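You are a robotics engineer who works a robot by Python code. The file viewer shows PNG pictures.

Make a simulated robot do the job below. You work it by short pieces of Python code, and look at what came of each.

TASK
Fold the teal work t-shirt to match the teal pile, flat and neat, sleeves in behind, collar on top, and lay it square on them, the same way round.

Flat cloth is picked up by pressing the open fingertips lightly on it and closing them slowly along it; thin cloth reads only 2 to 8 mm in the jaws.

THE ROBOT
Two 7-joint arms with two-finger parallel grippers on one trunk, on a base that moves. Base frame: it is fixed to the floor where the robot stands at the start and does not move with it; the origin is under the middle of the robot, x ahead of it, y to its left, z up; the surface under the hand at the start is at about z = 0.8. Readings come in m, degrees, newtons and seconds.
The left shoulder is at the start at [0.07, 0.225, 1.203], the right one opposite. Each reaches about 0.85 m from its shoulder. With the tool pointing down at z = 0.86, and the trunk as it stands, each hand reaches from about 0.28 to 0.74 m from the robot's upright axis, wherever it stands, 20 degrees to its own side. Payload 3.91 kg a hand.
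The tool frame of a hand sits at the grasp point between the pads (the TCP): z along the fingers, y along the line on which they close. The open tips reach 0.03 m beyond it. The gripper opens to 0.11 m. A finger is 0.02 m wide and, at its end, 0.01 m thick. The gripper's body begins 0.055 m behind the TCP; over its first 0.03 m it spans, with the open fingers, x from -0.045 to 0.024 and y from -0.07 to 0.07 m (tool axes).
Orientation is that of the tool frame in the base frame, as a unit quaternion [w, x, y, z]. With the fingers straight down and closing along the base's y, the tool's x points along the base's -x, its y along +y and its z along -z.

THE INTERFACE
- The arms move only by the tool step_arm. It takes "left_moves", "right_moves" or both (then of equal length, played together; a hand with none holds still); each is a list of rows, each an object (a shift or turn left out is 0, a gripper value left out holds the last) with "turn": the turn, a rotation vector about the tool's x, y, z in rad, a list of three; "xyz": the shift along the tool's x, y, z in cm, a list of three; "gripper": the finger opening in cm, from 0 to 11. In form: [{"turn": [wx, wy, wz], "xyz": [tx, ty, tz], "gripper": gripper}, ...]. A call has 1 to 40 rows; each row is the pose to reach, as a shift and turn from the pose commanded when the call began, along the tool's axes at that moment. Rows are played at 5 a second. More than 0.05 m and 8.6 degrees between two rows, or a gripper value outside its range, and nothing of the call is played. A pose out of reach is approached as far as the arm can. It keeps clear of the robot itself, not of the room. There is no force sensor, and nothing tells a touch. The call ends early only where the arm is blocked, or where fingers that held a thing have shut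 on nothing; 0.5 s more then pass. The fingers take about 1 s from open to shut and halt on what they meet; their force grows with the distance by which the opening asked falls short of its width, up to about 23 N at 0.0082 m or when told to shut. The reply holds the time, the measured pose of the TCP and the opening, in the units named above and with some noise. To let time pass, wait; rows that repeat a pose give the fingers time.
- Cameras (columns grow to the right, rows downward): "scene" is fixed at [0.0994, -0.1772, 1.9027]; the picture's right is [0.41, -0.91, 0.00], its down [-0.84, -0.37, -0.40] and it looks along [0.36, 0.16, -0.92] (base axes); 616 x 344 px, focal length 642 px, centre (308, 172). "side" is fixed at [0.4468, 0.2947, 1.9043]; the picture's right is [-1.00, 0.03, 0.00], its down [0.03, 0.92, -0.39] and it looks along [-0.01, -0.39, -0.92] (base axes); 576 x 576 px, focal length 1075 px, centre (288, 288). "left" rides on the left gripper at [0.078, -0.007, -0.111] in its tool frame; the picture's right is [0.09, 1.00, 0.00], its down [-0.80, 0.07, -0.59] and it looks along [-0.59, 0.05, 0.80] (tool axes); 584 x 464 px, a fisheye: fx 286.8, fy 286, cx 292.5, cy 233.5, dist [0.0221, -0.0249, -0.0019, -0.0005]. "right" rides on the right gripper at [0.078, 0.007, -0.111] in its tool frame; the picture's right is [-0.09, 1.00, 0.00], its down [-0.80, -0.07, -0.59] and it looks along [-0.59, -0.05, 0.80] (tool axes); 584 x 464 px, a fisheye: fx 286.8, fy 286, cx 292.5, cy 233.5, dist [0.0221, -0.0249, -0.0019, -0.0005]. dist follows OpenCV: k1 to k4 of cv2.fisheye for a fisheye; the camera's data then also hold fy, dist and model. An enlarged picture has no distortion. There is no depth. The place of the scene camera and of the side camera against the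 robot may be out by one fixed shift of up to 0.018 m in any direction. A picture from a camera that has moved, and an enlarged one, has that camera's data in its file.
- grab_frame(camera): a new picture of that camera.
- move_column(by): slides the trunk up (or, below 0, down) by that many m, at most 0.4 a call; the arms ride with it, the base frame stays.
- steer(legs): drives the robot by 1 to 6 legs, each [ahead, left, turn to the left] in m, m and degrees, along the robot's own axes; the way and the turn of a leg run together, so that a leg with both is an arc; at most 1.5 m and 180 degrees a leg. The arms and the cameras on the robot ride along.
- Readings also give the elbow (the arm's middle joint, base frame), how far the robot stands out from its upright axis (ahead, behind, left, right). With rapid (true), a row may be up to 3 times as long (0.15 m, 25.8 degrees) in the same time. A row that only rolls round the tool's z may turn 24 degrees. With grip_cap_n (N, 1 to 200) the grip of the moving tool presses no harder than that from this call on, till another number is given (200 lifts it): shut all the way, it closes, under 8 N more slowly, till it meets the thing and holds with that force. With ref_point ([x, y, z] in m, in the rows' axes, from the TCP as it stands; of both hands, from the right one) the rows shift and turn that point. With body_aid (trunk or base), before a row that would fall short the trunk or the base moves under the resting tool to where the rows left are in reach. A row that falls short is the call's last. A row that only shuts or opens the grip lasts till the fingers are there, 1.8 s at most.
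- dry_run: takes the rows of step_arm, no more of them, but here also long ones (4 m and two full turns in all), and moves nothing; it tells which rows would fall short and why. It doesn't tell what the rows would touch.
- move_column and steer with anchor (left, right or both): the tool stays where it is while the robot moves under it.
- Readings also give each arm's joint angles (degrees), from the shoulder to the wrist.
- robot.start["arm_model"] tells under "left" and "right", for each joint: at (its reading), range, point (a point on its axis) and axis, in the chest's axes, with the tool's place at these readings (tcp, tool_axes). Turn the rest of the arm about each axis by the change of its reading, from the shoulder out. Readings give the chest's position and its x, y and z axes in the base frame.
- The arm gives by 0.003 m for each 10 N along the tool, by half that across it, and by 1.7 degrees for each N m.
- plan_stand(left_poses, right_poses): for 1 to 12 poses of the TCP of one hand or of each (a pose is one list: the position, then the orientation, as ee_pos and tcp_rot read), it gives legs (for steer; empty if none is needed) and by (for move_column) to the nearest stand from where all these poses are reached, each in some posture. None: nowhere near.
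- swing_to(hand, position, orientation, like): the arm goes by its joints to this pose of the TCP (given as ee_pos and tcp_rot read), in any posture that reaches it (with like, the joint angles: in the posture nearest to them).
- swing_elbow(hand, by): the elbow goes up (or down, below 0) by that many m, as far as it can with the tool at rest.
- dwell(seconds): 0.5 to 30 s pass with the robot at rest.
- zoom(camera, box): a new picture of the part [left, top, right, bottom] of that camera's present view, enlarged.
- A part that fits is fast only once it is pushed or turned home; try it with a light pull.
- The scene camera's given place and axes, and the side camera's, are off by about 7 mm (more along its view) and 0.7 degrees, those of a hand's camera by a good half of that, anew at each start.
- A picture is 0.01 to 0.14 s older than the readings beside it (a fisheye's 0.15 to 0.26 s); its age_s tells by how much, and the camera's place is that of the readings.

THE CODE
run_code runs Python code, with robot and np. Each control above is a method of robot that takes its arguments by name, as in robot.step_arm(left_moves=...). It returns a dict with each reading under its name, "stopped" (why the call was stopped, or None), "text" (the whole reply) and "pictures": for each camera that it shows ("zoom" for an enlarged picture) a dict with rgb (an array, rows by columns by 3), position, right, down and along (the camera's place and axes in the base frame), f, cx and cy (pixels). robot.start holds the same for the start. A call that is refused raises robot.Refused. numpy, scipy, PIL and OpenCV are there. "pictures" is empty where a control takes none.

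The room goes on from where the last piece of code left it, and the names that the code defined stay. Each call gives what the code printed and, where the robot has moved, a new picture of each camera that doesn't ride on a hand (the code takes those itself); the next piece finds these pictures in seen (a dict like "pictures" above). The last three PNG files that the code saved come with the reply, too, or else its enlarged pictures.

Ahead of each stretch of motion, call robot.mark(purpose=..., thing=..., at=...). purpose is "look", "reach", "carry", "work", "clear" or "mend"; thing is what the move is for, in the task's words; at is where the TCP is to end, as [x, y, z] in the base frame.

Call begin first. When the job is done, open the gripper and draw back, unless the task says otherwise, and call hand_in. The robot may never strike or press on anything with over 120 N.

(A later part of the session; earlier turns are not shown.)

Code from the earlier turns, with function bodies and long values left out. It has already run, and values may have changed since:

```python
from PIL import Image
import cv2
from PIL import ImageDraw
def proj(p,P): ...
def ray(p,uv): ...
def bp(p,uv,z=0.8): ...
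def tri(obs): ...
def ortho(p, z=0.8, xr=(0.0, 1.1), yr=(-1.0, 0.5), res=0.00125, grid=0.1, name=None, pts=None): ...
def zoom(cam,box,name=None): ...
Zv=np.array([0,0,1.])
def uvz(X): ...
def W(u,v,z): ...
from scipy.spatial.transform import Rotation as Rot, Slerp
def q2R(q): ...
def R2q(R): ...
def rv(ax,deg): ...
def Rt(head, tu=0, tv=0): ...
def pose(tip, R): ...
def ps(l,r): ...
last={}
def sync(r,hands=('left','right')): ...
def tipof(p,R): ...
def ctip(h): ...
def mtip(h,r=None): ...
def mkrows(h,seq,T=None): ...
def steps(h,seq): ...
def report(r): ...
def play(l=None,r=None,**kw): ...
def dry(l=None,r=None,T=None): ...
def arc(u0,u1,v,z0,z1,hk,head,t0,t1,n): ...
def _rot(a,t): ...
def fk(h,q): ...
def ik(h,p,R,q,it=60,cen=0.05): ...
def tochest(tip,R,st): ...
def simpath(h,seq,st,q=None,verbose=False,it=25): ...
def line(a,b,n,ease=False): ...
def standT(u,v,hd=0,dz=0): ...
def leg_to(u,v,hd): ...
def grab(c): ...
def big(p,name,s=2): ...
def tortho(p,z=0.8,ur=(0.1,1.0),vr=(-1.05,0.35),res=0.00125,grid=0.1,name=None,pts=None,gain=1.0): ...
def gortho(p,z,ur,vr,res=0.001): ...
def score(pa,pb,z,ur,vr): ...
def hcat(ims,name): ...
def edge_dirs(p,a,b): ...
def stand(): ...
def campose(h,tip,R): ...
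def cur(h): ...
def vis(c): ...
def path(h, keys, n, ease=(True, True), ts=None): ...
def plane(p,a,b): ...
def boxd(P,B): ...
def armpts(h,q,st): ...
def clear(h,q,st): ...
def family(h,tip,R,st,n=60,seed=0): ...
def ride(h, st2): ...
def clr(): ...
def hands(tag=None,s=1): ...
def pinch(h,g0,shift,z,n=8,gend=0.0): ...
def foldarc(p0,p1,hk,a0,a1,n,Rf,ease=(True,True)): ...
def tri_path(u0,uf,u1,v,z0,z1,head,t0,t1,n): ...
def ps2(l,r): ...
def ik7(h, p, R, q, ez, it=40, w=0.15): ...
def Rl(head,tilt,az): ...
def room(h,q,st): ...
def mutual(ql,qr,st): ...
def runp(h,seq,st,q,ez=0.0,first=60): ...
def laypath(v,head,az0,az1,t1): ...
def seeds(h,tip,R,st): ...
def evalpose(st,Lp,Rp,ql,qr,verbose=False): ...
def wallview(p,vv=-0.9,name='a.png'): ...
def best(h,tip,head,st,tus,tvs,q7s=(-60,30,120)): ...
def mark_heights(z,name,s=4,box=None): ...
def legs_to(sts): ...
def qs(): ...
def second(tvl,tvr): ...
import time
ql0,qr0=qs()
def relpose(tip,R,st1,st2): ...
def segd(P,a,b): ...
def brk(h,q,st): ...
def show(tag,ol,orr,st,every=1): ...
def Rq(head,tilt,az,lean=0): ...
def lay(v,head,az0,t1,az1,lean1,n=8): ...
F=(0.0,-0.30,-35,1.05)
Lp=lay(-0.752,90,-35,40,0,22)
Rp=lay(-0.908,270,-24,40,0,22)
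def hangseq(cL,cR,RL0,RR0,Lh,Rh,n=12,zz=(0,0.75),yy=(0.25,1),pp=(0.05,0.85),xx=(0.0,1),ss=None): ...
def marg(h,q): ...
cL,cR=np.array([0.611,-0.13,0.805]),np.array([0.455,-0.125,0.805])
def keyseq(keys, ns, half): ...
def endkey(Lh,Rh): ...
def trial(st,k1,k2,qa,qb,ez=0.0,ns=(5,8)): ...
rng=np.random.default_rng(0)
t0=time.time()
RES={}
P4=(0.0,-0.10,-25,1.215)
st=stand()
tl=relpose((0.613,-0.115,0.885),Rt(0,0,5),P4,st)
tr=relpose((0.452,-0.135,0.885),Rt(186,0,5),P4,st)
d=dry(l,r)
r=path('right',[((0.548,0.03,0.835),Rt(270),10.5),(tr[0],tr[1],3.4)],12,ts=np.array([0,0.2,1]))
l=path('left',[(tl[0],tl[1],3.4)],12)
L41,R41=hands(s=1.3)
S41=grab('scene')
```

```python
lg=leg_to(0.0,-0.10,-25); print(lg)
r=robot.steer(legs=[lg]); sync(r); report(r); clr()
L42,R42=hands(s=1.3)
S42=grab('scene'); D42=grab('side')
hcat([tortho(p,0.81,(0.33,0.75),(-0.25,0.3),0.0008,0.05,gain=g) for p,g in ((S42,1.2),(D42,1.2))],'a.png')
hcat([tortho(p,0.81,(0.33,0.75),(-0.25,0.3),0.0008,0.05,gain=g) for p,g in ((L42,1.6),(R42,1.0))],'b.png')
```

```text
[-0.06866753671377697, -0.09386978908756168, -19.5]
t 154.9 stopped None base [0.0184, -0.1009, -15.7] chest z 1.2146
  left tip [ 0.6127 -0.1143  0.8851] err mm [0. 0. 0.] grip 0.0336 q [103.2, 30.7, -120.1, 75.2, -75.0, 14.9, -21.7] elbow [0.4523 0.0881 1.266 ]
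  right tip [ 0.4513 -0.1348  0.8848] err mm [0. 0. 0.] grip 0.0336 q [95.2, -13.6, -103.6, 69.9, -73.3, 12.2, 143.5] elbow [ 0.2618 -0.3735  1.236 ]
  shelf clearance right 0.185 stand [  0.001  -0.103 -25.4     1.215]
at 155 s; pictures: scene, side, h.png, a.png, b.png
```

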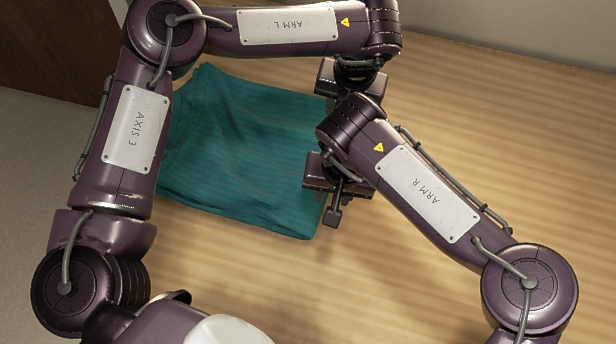

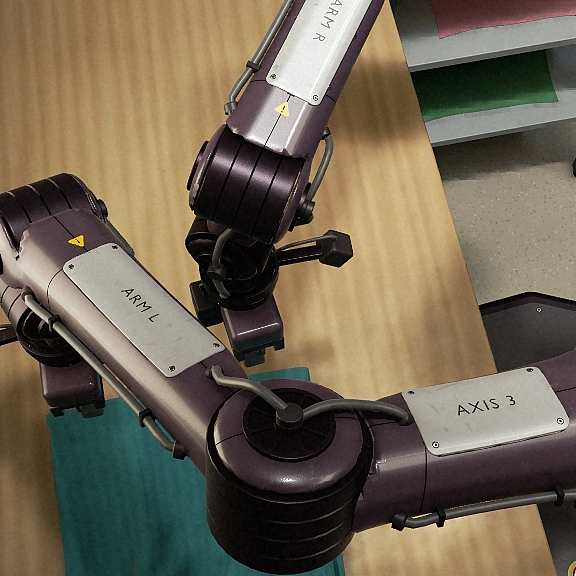

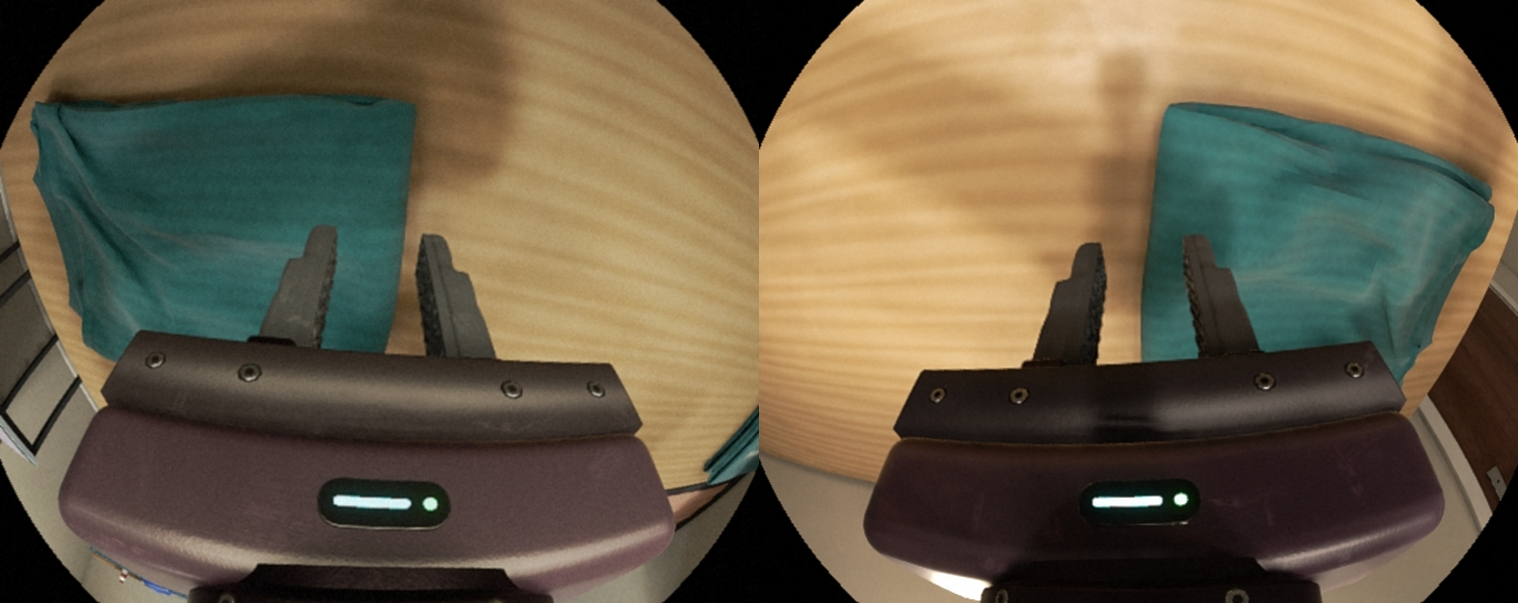

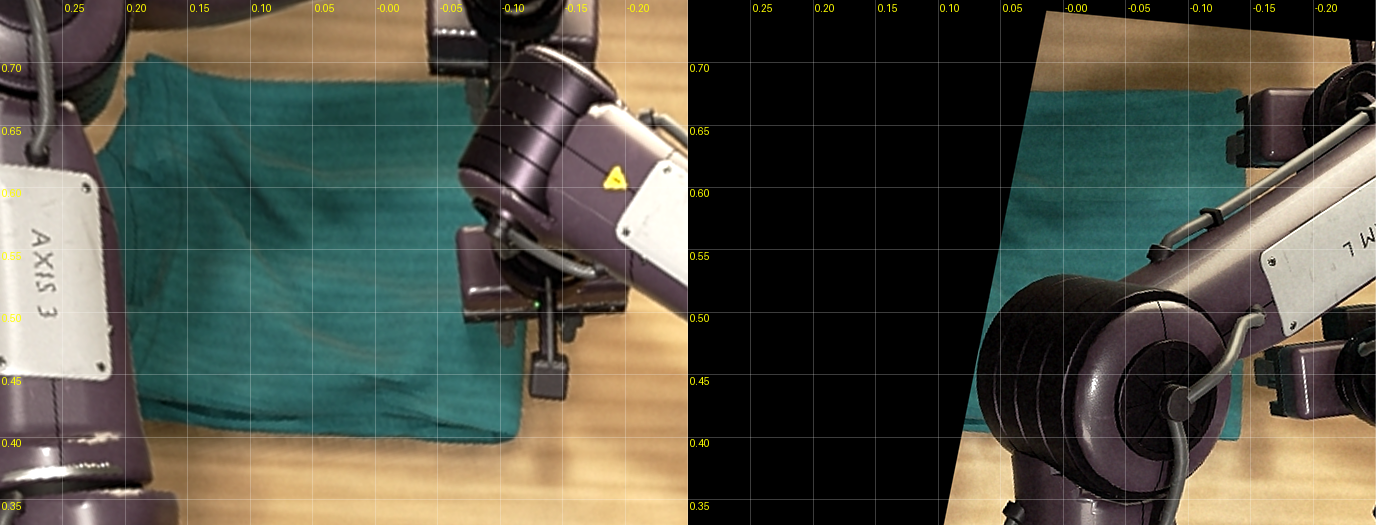

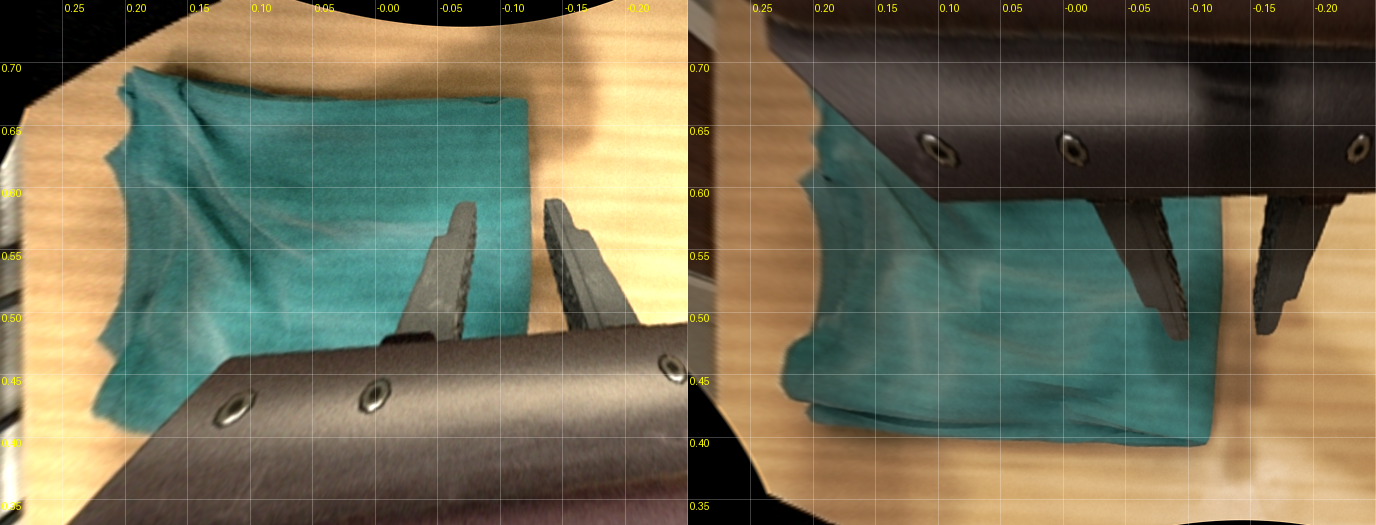

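```python
hcat([tortho(R41,0.812,(0.36,0.72),(-0.16,0.28),0.0006,0.05),tortho(L41,0.812,(0.36,0.72),(-0.16,0.28),0.0006,0.05,gain=1.8)],'a.png')
za=zoom('right',[420,40,584,204]); zb=zoom('left',[0,50,240,290])
hcat([Image.fromarray(za['rgb']),Image.fromarray(np.clip(zb['rgb']*1.4,0,255).astype(np.uint8))],'b.png')
def edge_v(p,u,z,v0=-0.16,v1=-0.09):
    vs=np.arange(v0,v1,0.0005); pts=np.array([W(u,v,z) for v in vs]); uv=proj(p,pts).astype(np.float32)
    c=cv2.remap(p['rgb'],uv[None,:,0],uv[None,:,1],cv2.INTER_LINEAR)[0].astype(float)
    t=(c[:,1]-c[:,0])>8; i=np.argmax(t); return round(float(vs[i]),4) if t.any() else None
for nm,p in (('L42',L42),('R42',R42),('R41',R41),('S41',S41)):
    print(nm,[(u,edge_v(p,u,0.808)) for u in (0.41,0.43,0.455,0.48,0.53,0.58,0.61,0.64,0.66)])
```

```text
L42 [(0.41, None), (0.43, None), (0.455, None), (0.48, -0.1105), (0.53, -0.124), (0.58, -0.1235), (0.61, -0.1225), (0.64, -0.1215), (0.66, -0.1215)]
R42 [(0.41, -0.1175), (0.43, -0.1195), (0.455, -0.1205), (0.48, -0.122), (0.53, -0.126), (0.58, -0.125), (0.61, None), (0.64, None), (0.66, None)]
R41 [(0.41, None), (0.43, None), (0.455, -0.129), (0.48, -0.131), (0.53, -0.13), (0.58, -0.1305), (0.61, -0.131), (0.64, -0.131), (0.66, -0.1305)]
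S41 [(0.41, -0.1145), (0.43, -0.116), (0.455, -0.1175), (0.48, -0.119), (0.53, -0.1225), (0.58, -0.122), (0.61, -0.1595), (0.64, -0.1195), (0.66, None)]
at 155 s; pictures: a.png, b.png
```

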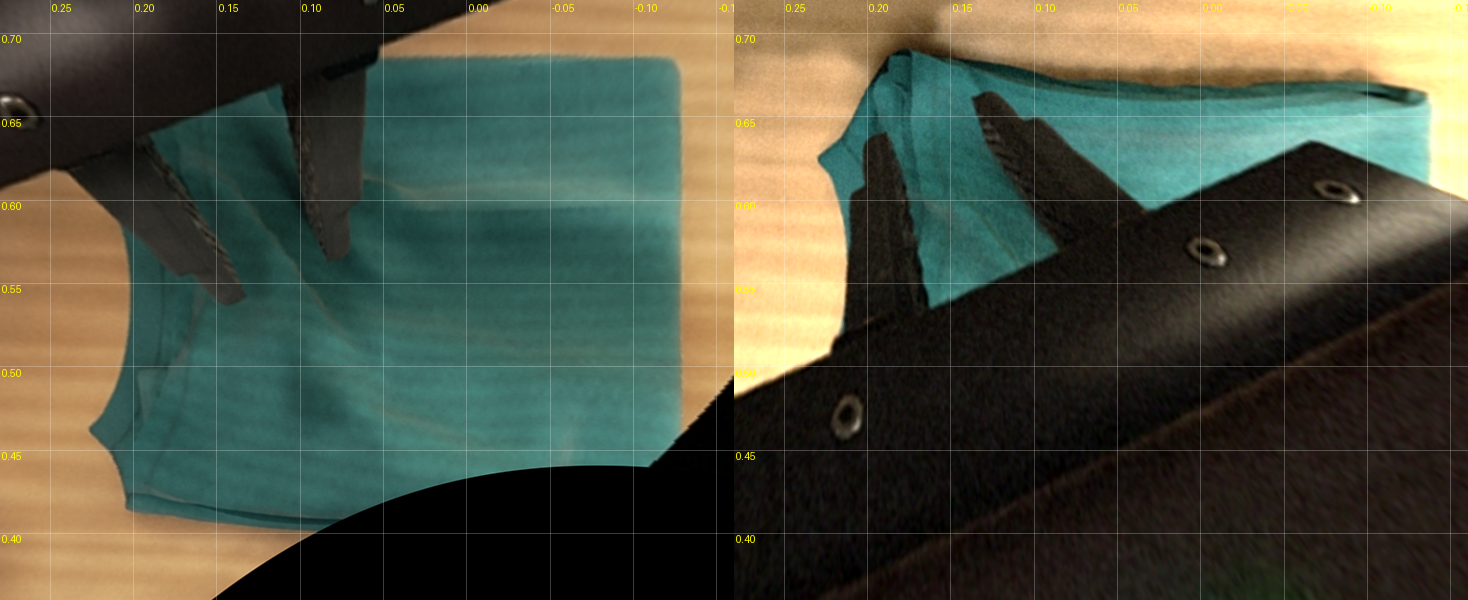

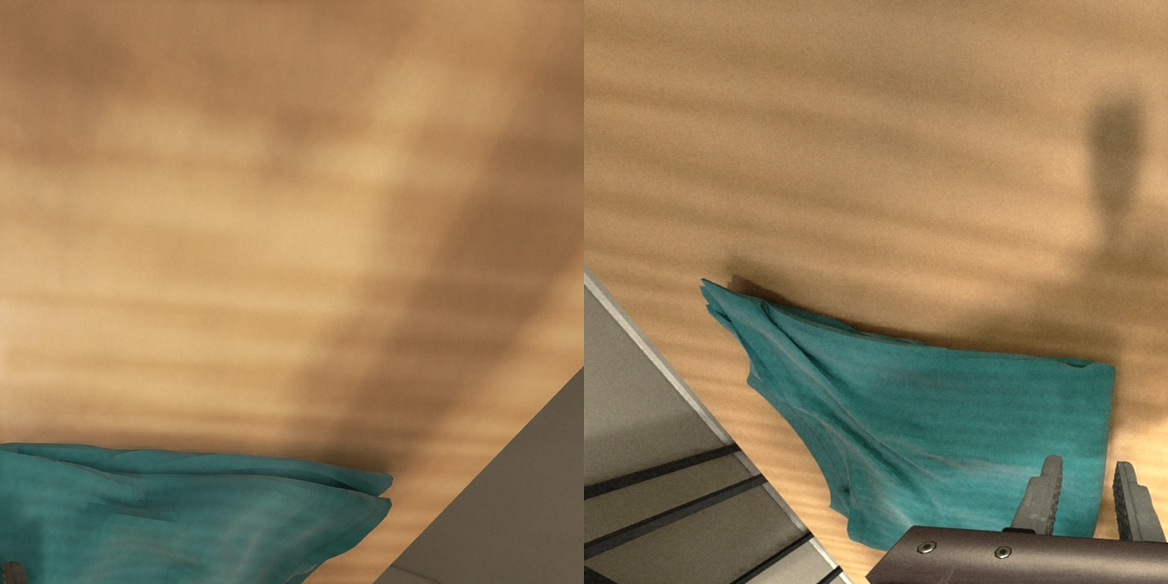

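```python
g0=3.5; c10=np.cos(np.radians(10))
vL=-0.1225-0.003+g0/200*c10; vR=-0.1205-0.003+g0/200*c10
zt=0.828; dv=-(zt-0.806)*0.0
l=path('left',[((0.612,vL,zt),Rt(0,0,10),g0)],6); r=path('right',[((0.456,vR,zt),Rt(180,0,10),g0)],6)
print(steps('left',l),steps('right',r),dry(l,r))
robot.mark(purpose='reach',thing='fold end of the teal t-shirt',at=[float(a) for a in W(0.456,vR,0.836)])
play(l,r)
def fview(h,name=None,box=(200,120,400,320)):
    z=zoom(h,list(box)); I=Image.fromarray(z['rgb']); D=ImageDraw.Draw(I)
    p,R=np.array(last[h+'_ee_pos']),q2R(last[h+'_tcp_rot']); g=last[h+'_grip_width']
    for s in(-1,1):
        for x in(-0.007,0.007):
            a=proj(z,(p+R@np.array([x,s*g/2,0.03]))[None])[0]; D.ellipse([a[0]-2,a[1]-2,a[0]+2,a[1]+2],outline=(255,0,0))
    return z,I
zl,Il=fview('left'); zr,Ir=fview('right')
for z,I,u0 in((zl,Il,0.612),(zr,Ir,0.456)):
    D=ImageDraw.Draw(I)
    for v in(-0.13,-0.12,-0.11):
        a=proj(z,np.array([W(u0-0.01,v,0.811),W(u0+0.01,v,0.811)])); D.line([tuple(a[0]),tuple(a[1])],fill=(255,255,0)); D.text(tuple(a[0]),'%.2f'%v)
hcat([Il,Ir],'a.png')
```

```text
(np.float64(0.012195916314545164), np.float64(1.0420638204091621)) (np.float64(0.0133326831094022), np.float64(1.6372795306909413)) every row is in reach
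t 156.5 stopped None base [0.0184, -0.1008, -15.7] chest z 1.2146
  left tip [ 0.6117 -0.1076  0.8275] err mm [-0.3  0.7 -0.5] grip 0.0336 q [96.5, 25.6, -122.8, 69.2, -72.9, 12.0, -21.3] elbow [0.4556 0.0601 1.235 ]
  right tip [ 0.456  -0.1058  0.8277] err mm [ 0.   0.5 -0.3] grip 0.0336 q [86.5, -16.1, -105.7, 63.1, -67.2, 9.0, 145.5] elbow [ 0.263  -0.3605  1.192 ]
at 156 s; pictures: scene, side, a.png
```

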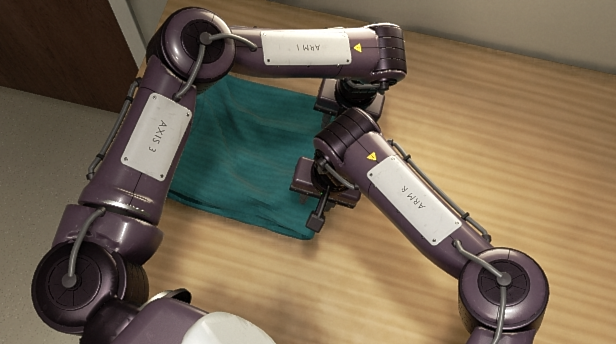

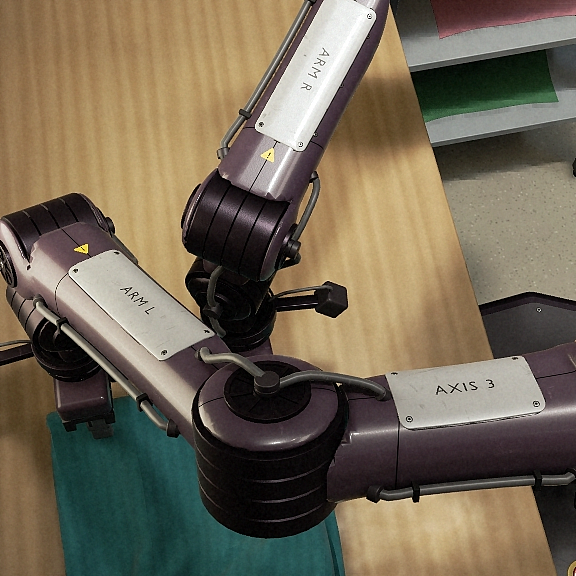

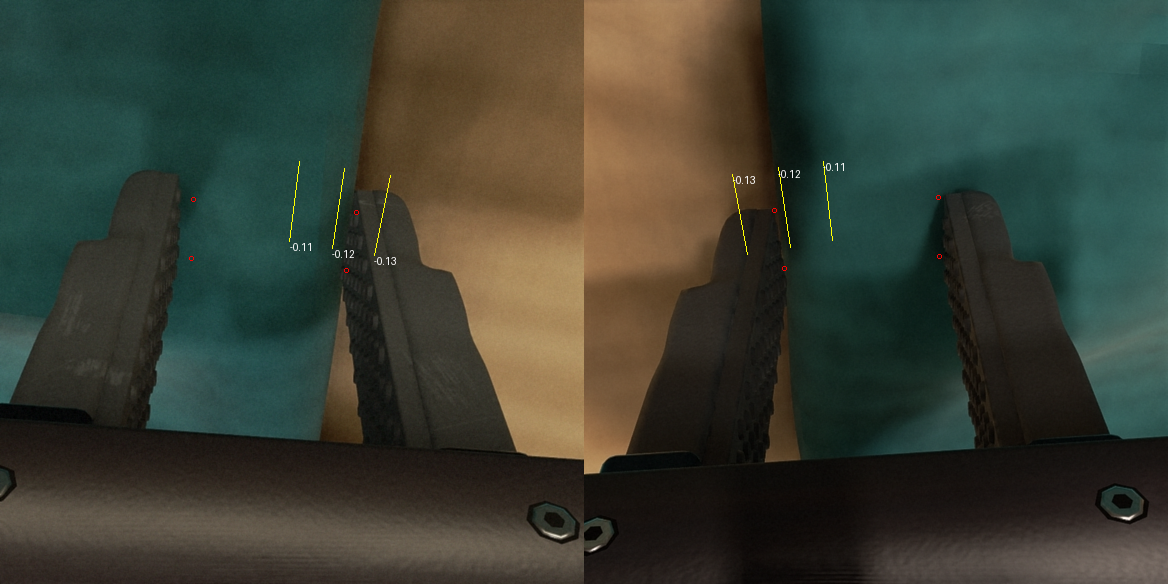

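```python
vL=-0.1125; vR=-0.1088
l=path('left',[((0.612,vL,0.822),Rt(0,0,10),None),((0.612,vL,0.8065),Rt(0,0,10),None)],5,ts=np.array([0,0.35,1])); r=path('right',[((0.456,vR,0.823),Rt(180,0,10),None),((0.456,vR,0.8065),Rt(180,0,10),None)],5,ts=np.array([0,0.35,1]))
play(l,r)
zl,Il=fview('left',box=(170,70,430,330)); zr,Ir=fview('right',box=(170,70,430,330))
hcat([Image.fromarray(np.clip(np.array(I)*1.5,0,255).astype(np.uint8)) for I in(Il,Ir)],'a.png')
L43,R43=hands(s=1.3)
```

```text
t 157.7 stopped None base [0.0184, -0.1009, -15.7] chest z 1.2147
  left tip [ 0.6117 -0.1128  0.807 ] err mm [-0.3 -0.3  0.5] grip 0.0336 q [93.8, 23.8, -123.1, 66.2, -71.2, 11.5, -21.6] elbow [0.4561 0.0509 1.222 ]
  right tip [ 0.4557 -0.1088  0.807 ] err mm [-0.3 -0.   0.5] grip 0.0336 q [84.1, -16.4, -107.3, 61.4, -65.6, 8.1, 144.2] elbow [ 0.2624 -0.3583  1.18  ]
at 160 s; pictures: scene, side, a.png, h.png
```

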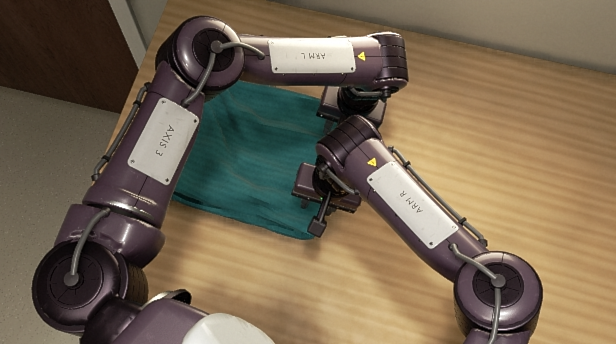

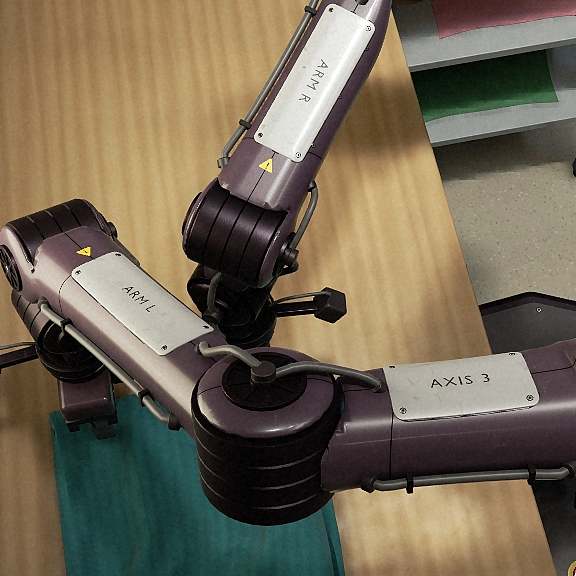

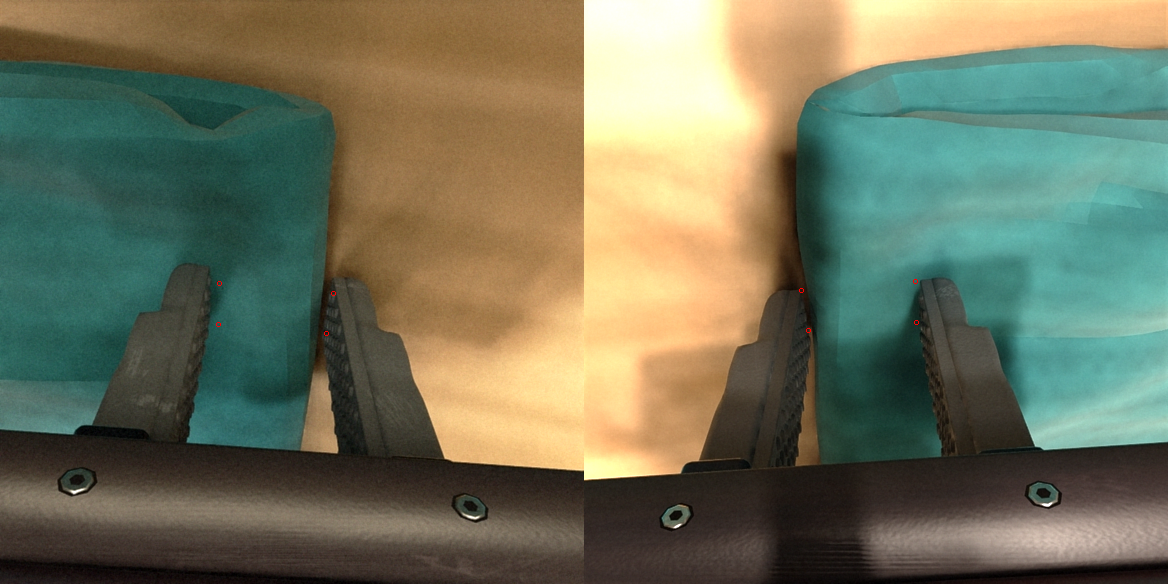

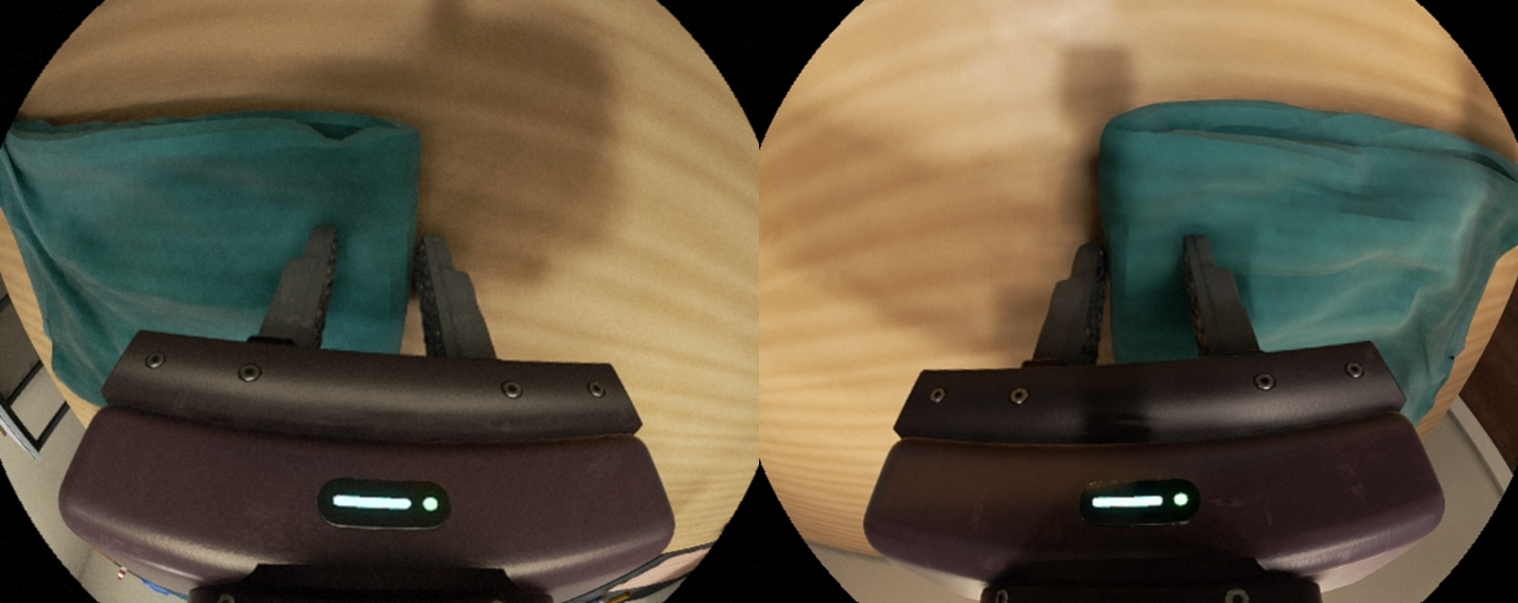

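```python
robot.mark(purpose='work',thing='pinch the fold end of the teal t-shirt',at=[float(a) for a in W(0.456,-0.120,0.838)])
l=pinch('left',3.36,(0,-0.0105),(0.8058,0.808),n=7); r=pinch('right',3.36,(0,-0.0115),(0.806,0.808),n=7)
print([(np.round(t,4).tolist(),round(g,2)) for t,R,g in l])
play(l,r)
zl,Il=fview('left',box=(170,70,430,330)); zr,Ir=fview('right',box=(170,70,430,330))
hcat([Image.fromarray(np.clip(np.array(I)*1.5,0,255).astype(np.uint8)) for I in(Il,Ir)],'a.png')
L44,R44=hands(s=1.3)
```

```text
[([0.612, -0.1138, 0.8061], 3.0), ([0.612, -0.1151, 0.8064], 2.64), ([0.612, -0.1165, 0.8066], 2.28), ([0.612, -0.1178, 0.8069], 1.92), ([0.612, -0.1191, 0.8072], 1.56), ([0.612, -0.1204, 0.8075], 1.2), ([0.612, -0.123, 0.808], 0.0)]
t 161.3 stopped None base [0.0184, -0.1008, -15.7] chest z 1.2147
  left tip [ 0.6126 -0.1217  0.8111] err mm [0.6 1.3 3.1] grip 0.0078 q [93.5, 21.3, -123.0, 63.4, -72.4, 12.5, -21.6] elbow [0.4549 0.0379 1.221 ]
  right tip [ 0.4558 -0.118   0.811 ] err mm [-0.2  2.3  3. ] grip 0.0078 q [84.4, -14.0, -106.6, 63.4, -65.4, 7.8, 143.8] elbow [ 0.2612 -0.3713  1.181 ]
at 161 s; pictures: scene, side, a.png, h.png
```

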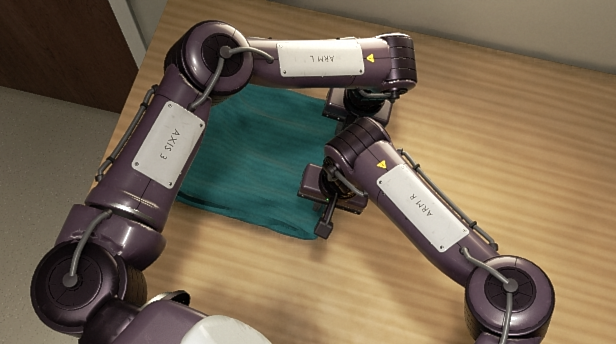

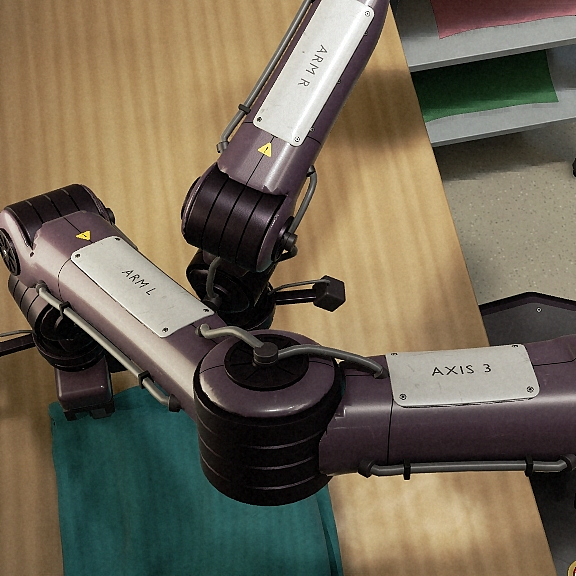

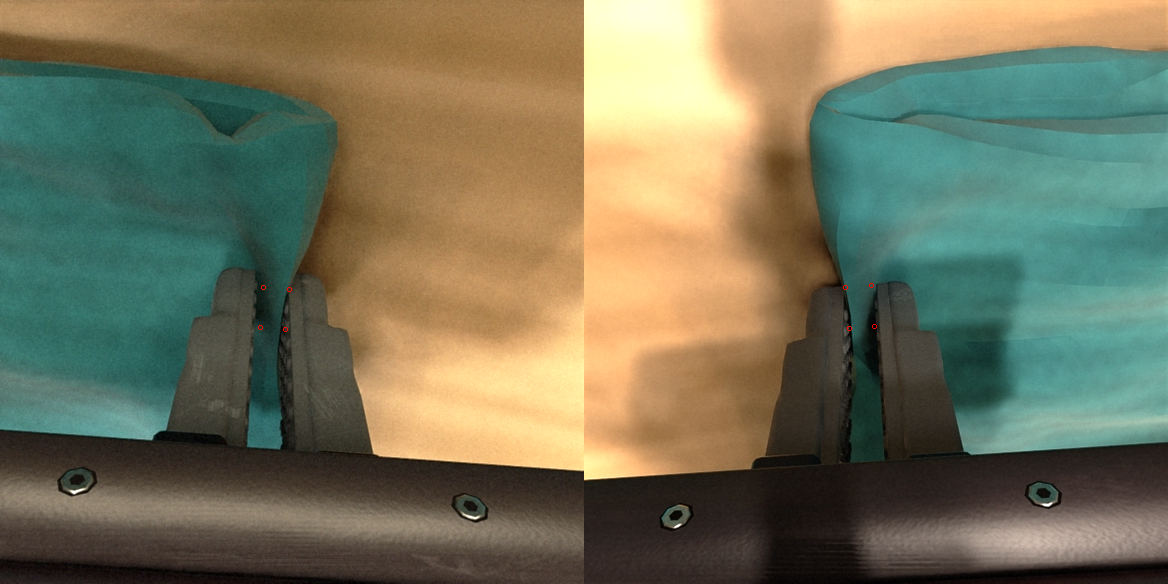

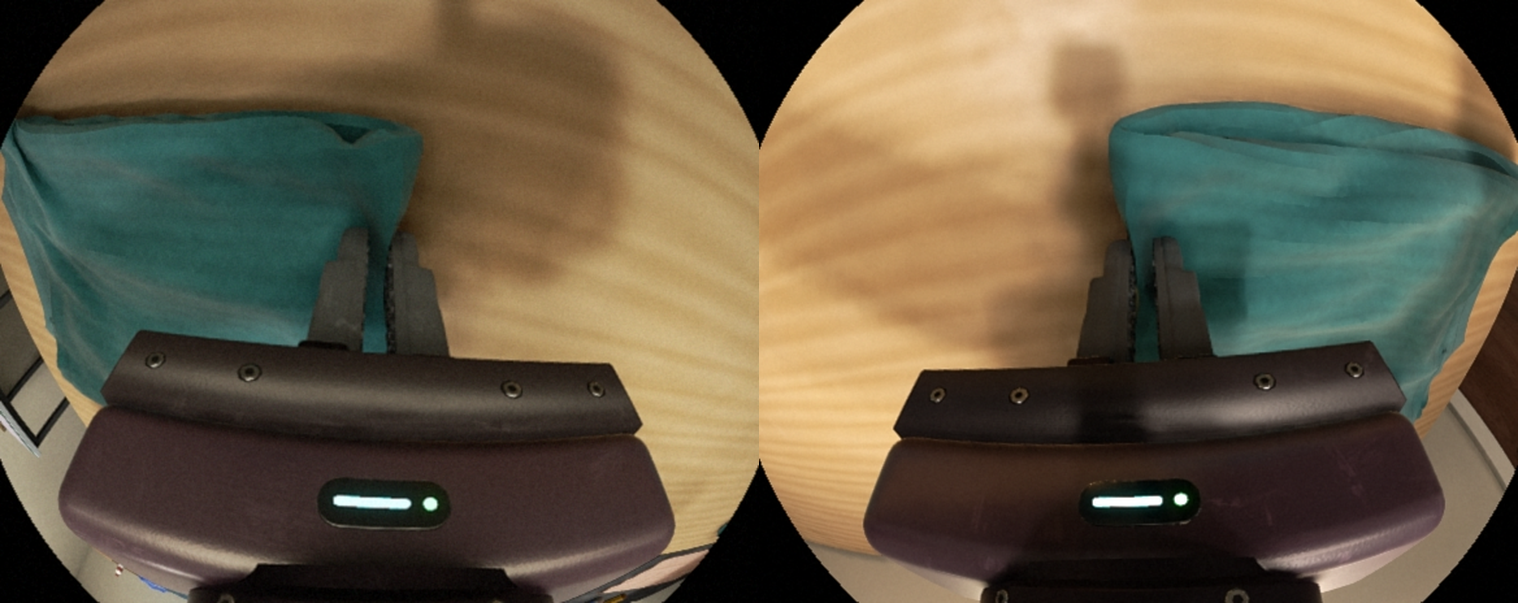

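```python
st=stand(); print(st)
cL,cR=ctip('left'),ctip('right'); print(cL,cR,np.linalg.norm(cL-cR))
k0=((cL+cR)/2,np.degrees(np.arctan2(*(cL-cR)[[1,0]])),Rt(0,0,10),Rt(180,0,10))
# hang key: final posture relative to the trunk, turned 12 deg to the left about the base
Fv=(0.0,-0.30,-35,1.215); stv=(st[0],st[1],st[2]+12,1.215)
Lh=relpose(Lp[0][0]+np.array([0.0,0,0.04]),Lp[0][1],Fv,stv); Rh=relpose(Rp[0][0]+np.array([0.0,0,0.04]),Rp[0][1],Fv,stv); k2=endkey(Lh,Rh); print(Lh[0],Rh[0],k2[1])
qa,qb=qs()
for c,yaw,a in [((0.535,-0.2),0,(0,-15,10,10)),((0.535,-0.2),0,(0,-25,20,10)),((0.535,-0.24),0,(5,-25,20,10)),((0.535,-0.24),5,(10,-30,28,15)),((0.535,-0.2),0,(0,-30,15,25))]:
    k1=(np.array([c[0],c[1],1.19]),yaw,Rt(0,a[0],a[1]),Rt(180,a[2],a[3]))
    Ls,Rs_=keyseq([k0,k1,k2],(10,20),0.078)
    o1=runp('left',Ls,st,qa,ez=0.03,first=20); o2=runp('right',Rs_,st,qb,ez=0.0,first=20)
    print(c,yaw,a,'model e %.3f %.3f mut %.3f'%(max(x[1] for x in o1),max(x[1] for x in o2),min(mutual(x[0],y[0],st) for x,y in zip(o1,o2))),'shelf %.3f'%min(room('right',y[0],st)[0] for y in o2))
    print('   ',dry(Ls,Rs_)[:500])
```

```text
(np.float64(0.0011532143710826475), np.float64(-0.10245911426815249), -25.4, 1.2147)
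[ 0.612 -0.123  0.808] [ 0.456  -0.1203  0.808 ] 0.15602336363506586
[ 0.7161 -0.3055  1.2   ] [ 0.7735 -0.4506  1.2   ] 111.60000000000001
(0.535, -0.2) 0 (0, -15, 10, 10) model e 0.000 0.008 mut 0.029 shelf 0.022
    right hand would fall short: row 13, 14, 15, 16, 17, 18, 19, 20, 21, 22, 23, 24, 25, 26, 27 (row 13: the arm would meet the robot's body; short by 0.007 m and 3.0 degrees; another posture of the arm reaches the last pose; with body_aid the robot looks for a place from which the rows are in reach)
(0.535, -0.2) 0 (0, -25, 20, 10) model e 0.000 0.000 mut 0.034 shelf 0.018
    every row is in reach
(0.535, -0.24) 0 (5, -25, 20, 10) model e 0.000 0.000 mut 0.033 shelf 0.015
    every row is in reach
(0.535, -0.24) 5 (10, -30, 28, 15) model e 0.000 0.000 mut 0.038 shelf 0.012
    every row is in reach
(0.535, -0.2) 0 (0, -30, 15, 25) model e 0.000 0.000 mut 0.037 shelf 0.020
    right hand would fall short: row 15, 16, 17, 18, 19, 20, 21, 22, 23, 24 (row 15: the arm would meet the robot's body; short by 0.004 m and 2.0 degrees; another posture of the arm reaches the last pose; with body_aid the robot looks for a place from which the rows are in reach)
at 161 s; pictures: scene, side
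```

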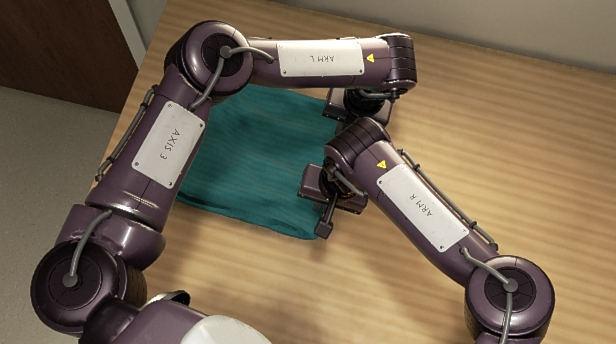

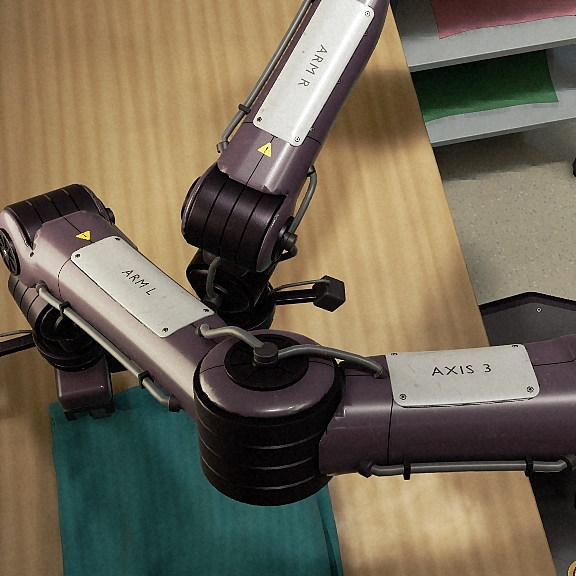

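```python
k1=(np.array([0.538,-0.22,1.19]),k0[1],Rt(0,3,-25),Rt(180,21,8))
def ease(n,r0=0.25,r1=0.25):
    x=(np.arange(n)+0.5)/n; w=np.ones(n)
    if r0: w=np.minimum(w,0.15+x/r0)
    if r1: w=np.minimum(w,0.1+(1-x)/r1)
    return np.clip(np.cumsum(w)/w.sum(),0,1)
def pair(ka,kb,ss,half=0.078,fc=None,fr=None):
    sL=Slerp([0,1],Rot.from_matrix([ka[2],kb[2]])); sR=Slerp([0,1],Rot.from_matrix([ka[3],kb[3]])); L=[];Rr=[]
    for s in ss:
        c=ka[0]+(kb[0]-ka[0])*(s if fc is None else fc(s)); a=ka[1]+(kb[1]-ka[1])*s; d=half*np.array([np.cos(np.radians(a)),np.sin(np.radians(a)),0]); Y=rv(Zv,a); t=s if fr is None else fr(s)
        L.append((c+d,Y@sL(t).as_matrix(),None)); Rr.append((c-d,Y@sR(t).as_matrix(),None))
    return L,Rr
k0=(k0[0],k0[1],rv(Zv,-k0[1])@Rt(0,0,10),rv(Zv,-k0[1])@Rt(180,0,10))
l,r=pair(k0,k1,ease(16))
print(steps('left',l),steps('right',r)); d=dry(l,r); print(d)
if d.startswith('every'):
    robot.mark(purpose='carry',thing='folded teal t-shirt',at=[float(a) for a in pose(*r[-1][:2])[:3]])
    play(l,r); clr()
    L45,R45=hands(s=1.3)
```

```text
(np.float64(0.030186792952494337), np.float64(2.708978202811232)) (np.float64(0.030349714993186016), np.float64(1.6321616061190745))
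every row is in reach
t 165.2 stopped None base [0.0184, -0.1008, -15.7] chest z 1.2145
  left tip [ 0.6153 -0.2208  1.1902] err mm [-0.7  0.5  0.2] grip 0.0057 q [133.7, 31.7, -117.7, 73.7, -69.8, 42.9, -16.7] elbow [0.3959 0.12   1.391 ]
  right tip [ 0.4597 -0.2184  1.1908] err mm [-0.3  0.3  0.8] grip 0.0051 q [132.8, 11.3, -93.8, 91.6, -73.7, 27.6, 154.9] elbow [ 0.1464 -0.4613  1.416 ]
  shelf clearance right 0.181 stand [  0.001  -0.102 -25.4     1.214]
at 167 s; pictures: scene, side, h.png
```

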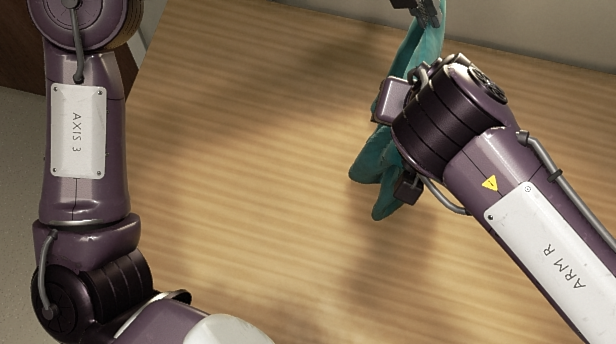

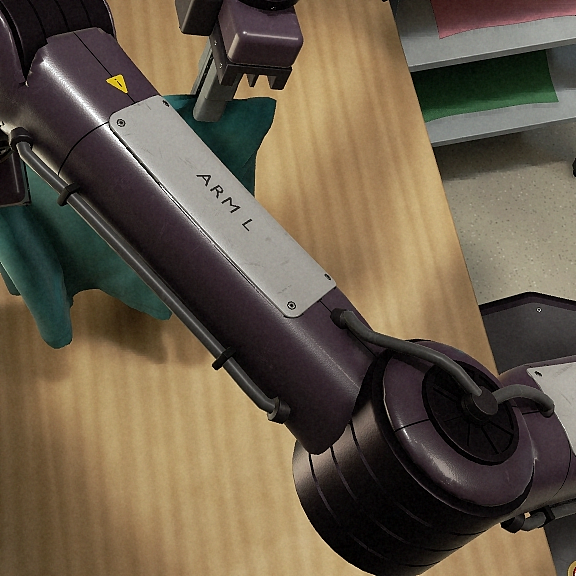

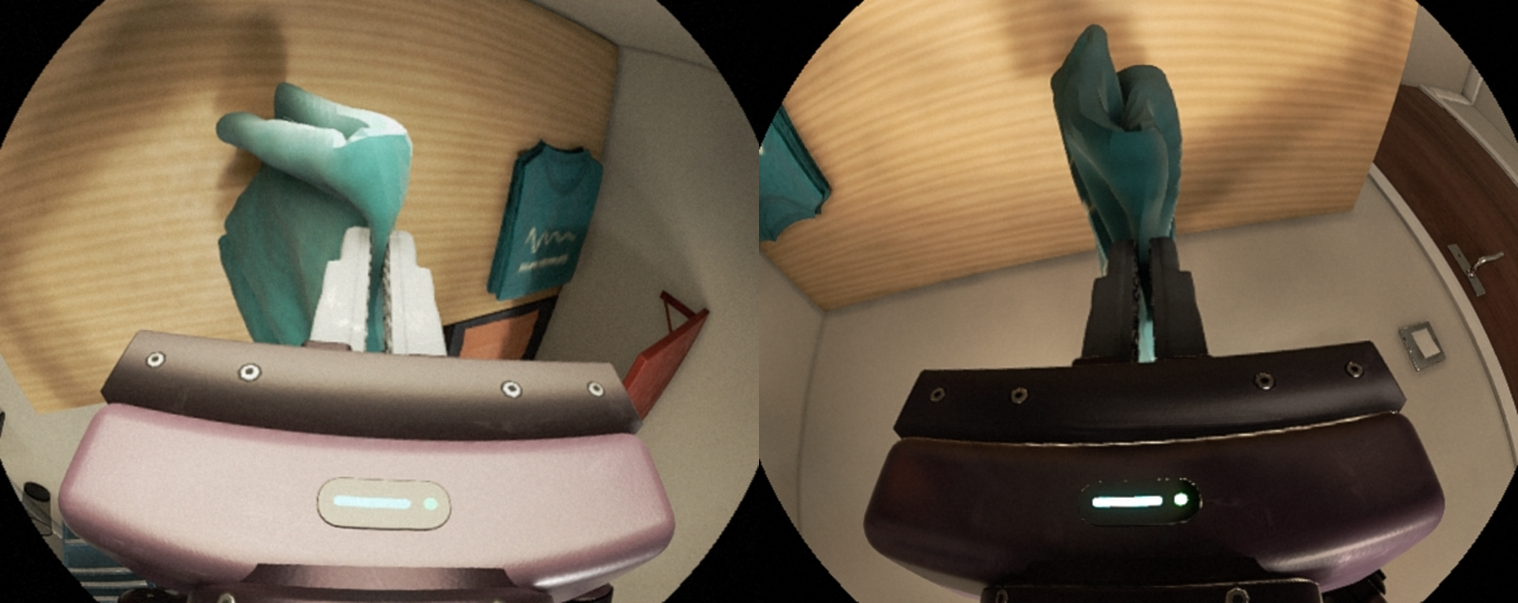

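```python
za=zoom('left',[140,40,360,260]); zb=zoom('right',[190,10,410,230])
hcat([Image.fromarray(za['rgb']),Image.fromarray(np.clip(zb['rgb']*1.5,0,255).astype(np.uint8))],'a.png')
zc=zoom('side',[0,60,320,380]); zd=zoom('scene',[300,0,520,230])
hcat([Image.fromarray(np.clip(zc['rgb']*1.4,0,255).astype(np.uint8)),Image.fromarray(np.clip(zd['rgb']*1.4,0,255).astype(np.uint8))],'b.png')
zp=zoom('left',[340,90,500,250]); ZP45=zp
tortho(zp,0.83,(0.15,0.7),(-1.05,-0.6),0.0008,0.05,'c.png',gain=1.5)
r_=robot.grab_frame(camera='left'); print({k:r_[k] for k in r_ if 'grip' in k or k=='clock'})
```

```text
{}
at 167 s; pictures: a.png, b.png, c.png
```

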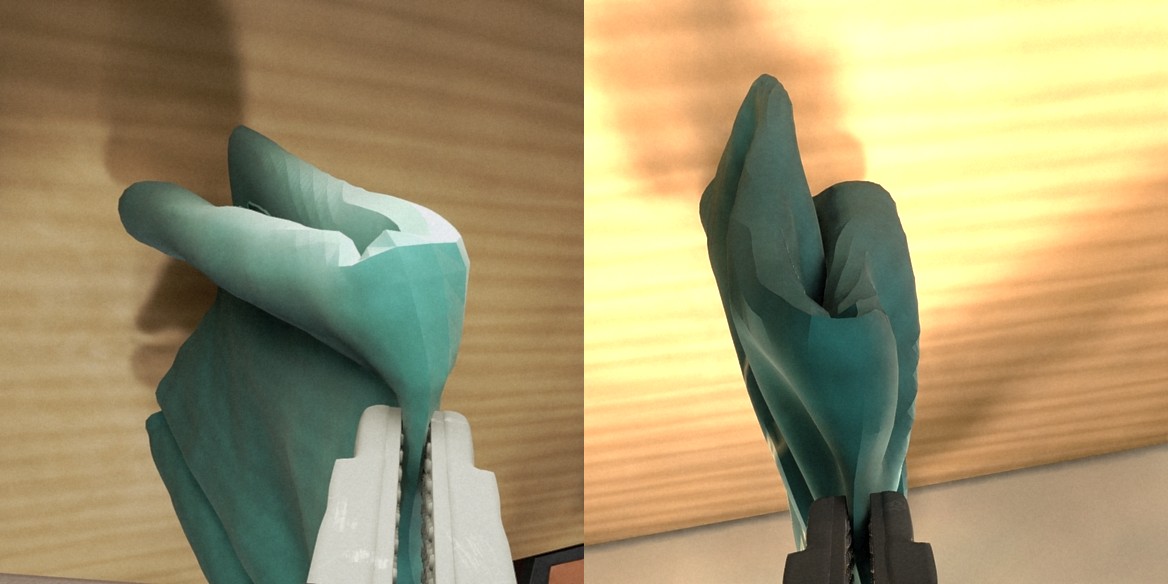

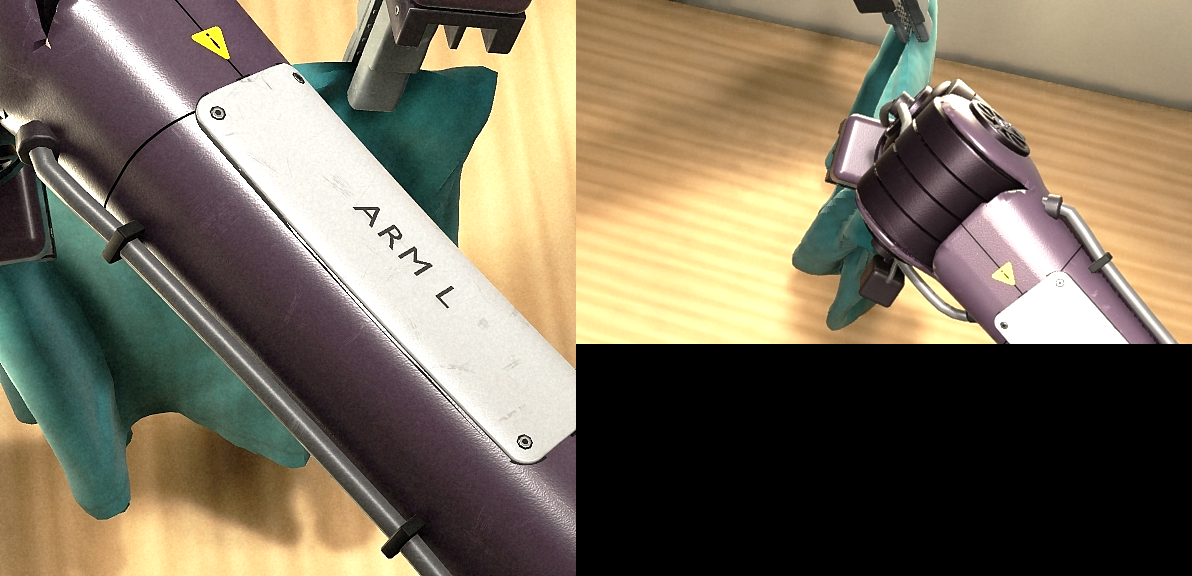

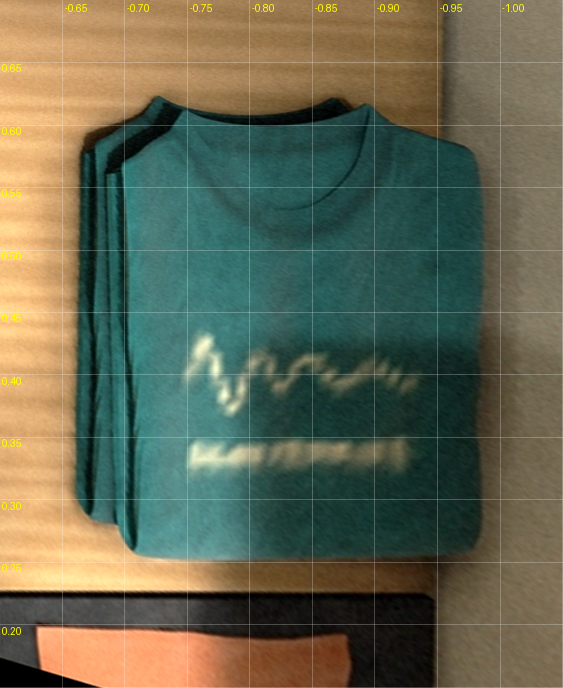

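```python
st=stand(); stv=(st[0],st[1],st[2]+12,1.215)
Lh=relpose(Lp[0][0]+np.array([0.0,0.015,0.04]),Lp[0][1],Fv,stv); Rh=relpose(Rp[0][0]+np.array([0.0,0.015,0.04]),Rp[0][1],Fv,stv); k2=endkey(Lh,Rh); print(Lh[0],Rh[0],k2[1])
l,r=pair(k1,k2,ease(26,0.15,0.2))
print(steps('left',l),steps('right',r)); d=dry(l,r); print(d)
qa,qb=qs()
for ez in(0.1,0.0,-0.1):
    o2=runp('right',r,st,qb,ez=ez,first=20); print(ez,'shelf %.3f'%min(room('right',y[0],st)[0] for y in o2),'wall %.3f'%min(room('right',y[0],st)[2] for y in o2),np.round([room('right',y[0],st)[3] for y in o2[::5]],2).tolist())
```

```text
[ 0.7106 -0.2916  1.2   ] [ 0.768  -0.4366  1.2   ] 111.60000000000004
(np.float64(0.009297090068851531), np.float64(5.279107393170182)) (np.float64(0.01733258103434887), np.float64(6.325526786049407))
every row is in reach
0.1 shelf 0.087 wall 0.119 [[0.17, -0.46, 1.4], [0.17, -0.38, 1.43], [0.19, -0.38, 1.41], [0.21, -0.48, 1.31], [0.2, -0.5, 1.31], [0.24, -0.46, 1.25]]
0.0 shelf 0.018 wall 0.119 [[0.17, -0.46, 1.4], [0.17, -0.38, 1.43], [0.19, -0.38, 1.41], [0.23, -0.49, 1.21], [0.19, -0.54, 1.21], [0.23, -0.48, 1.21]]
-0.1 shelf 0.062 wall 0.119 [[0.17, -0.46, 1.4], [0.17, -0.38, 1.43], [0.19, -0.38, 1.41], [0.21, -0.48, 1.12], [0.19, -0.52, 1.11], [0.21, -0.48, 1.11]]
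at 167 s; pictures: scene, side
```

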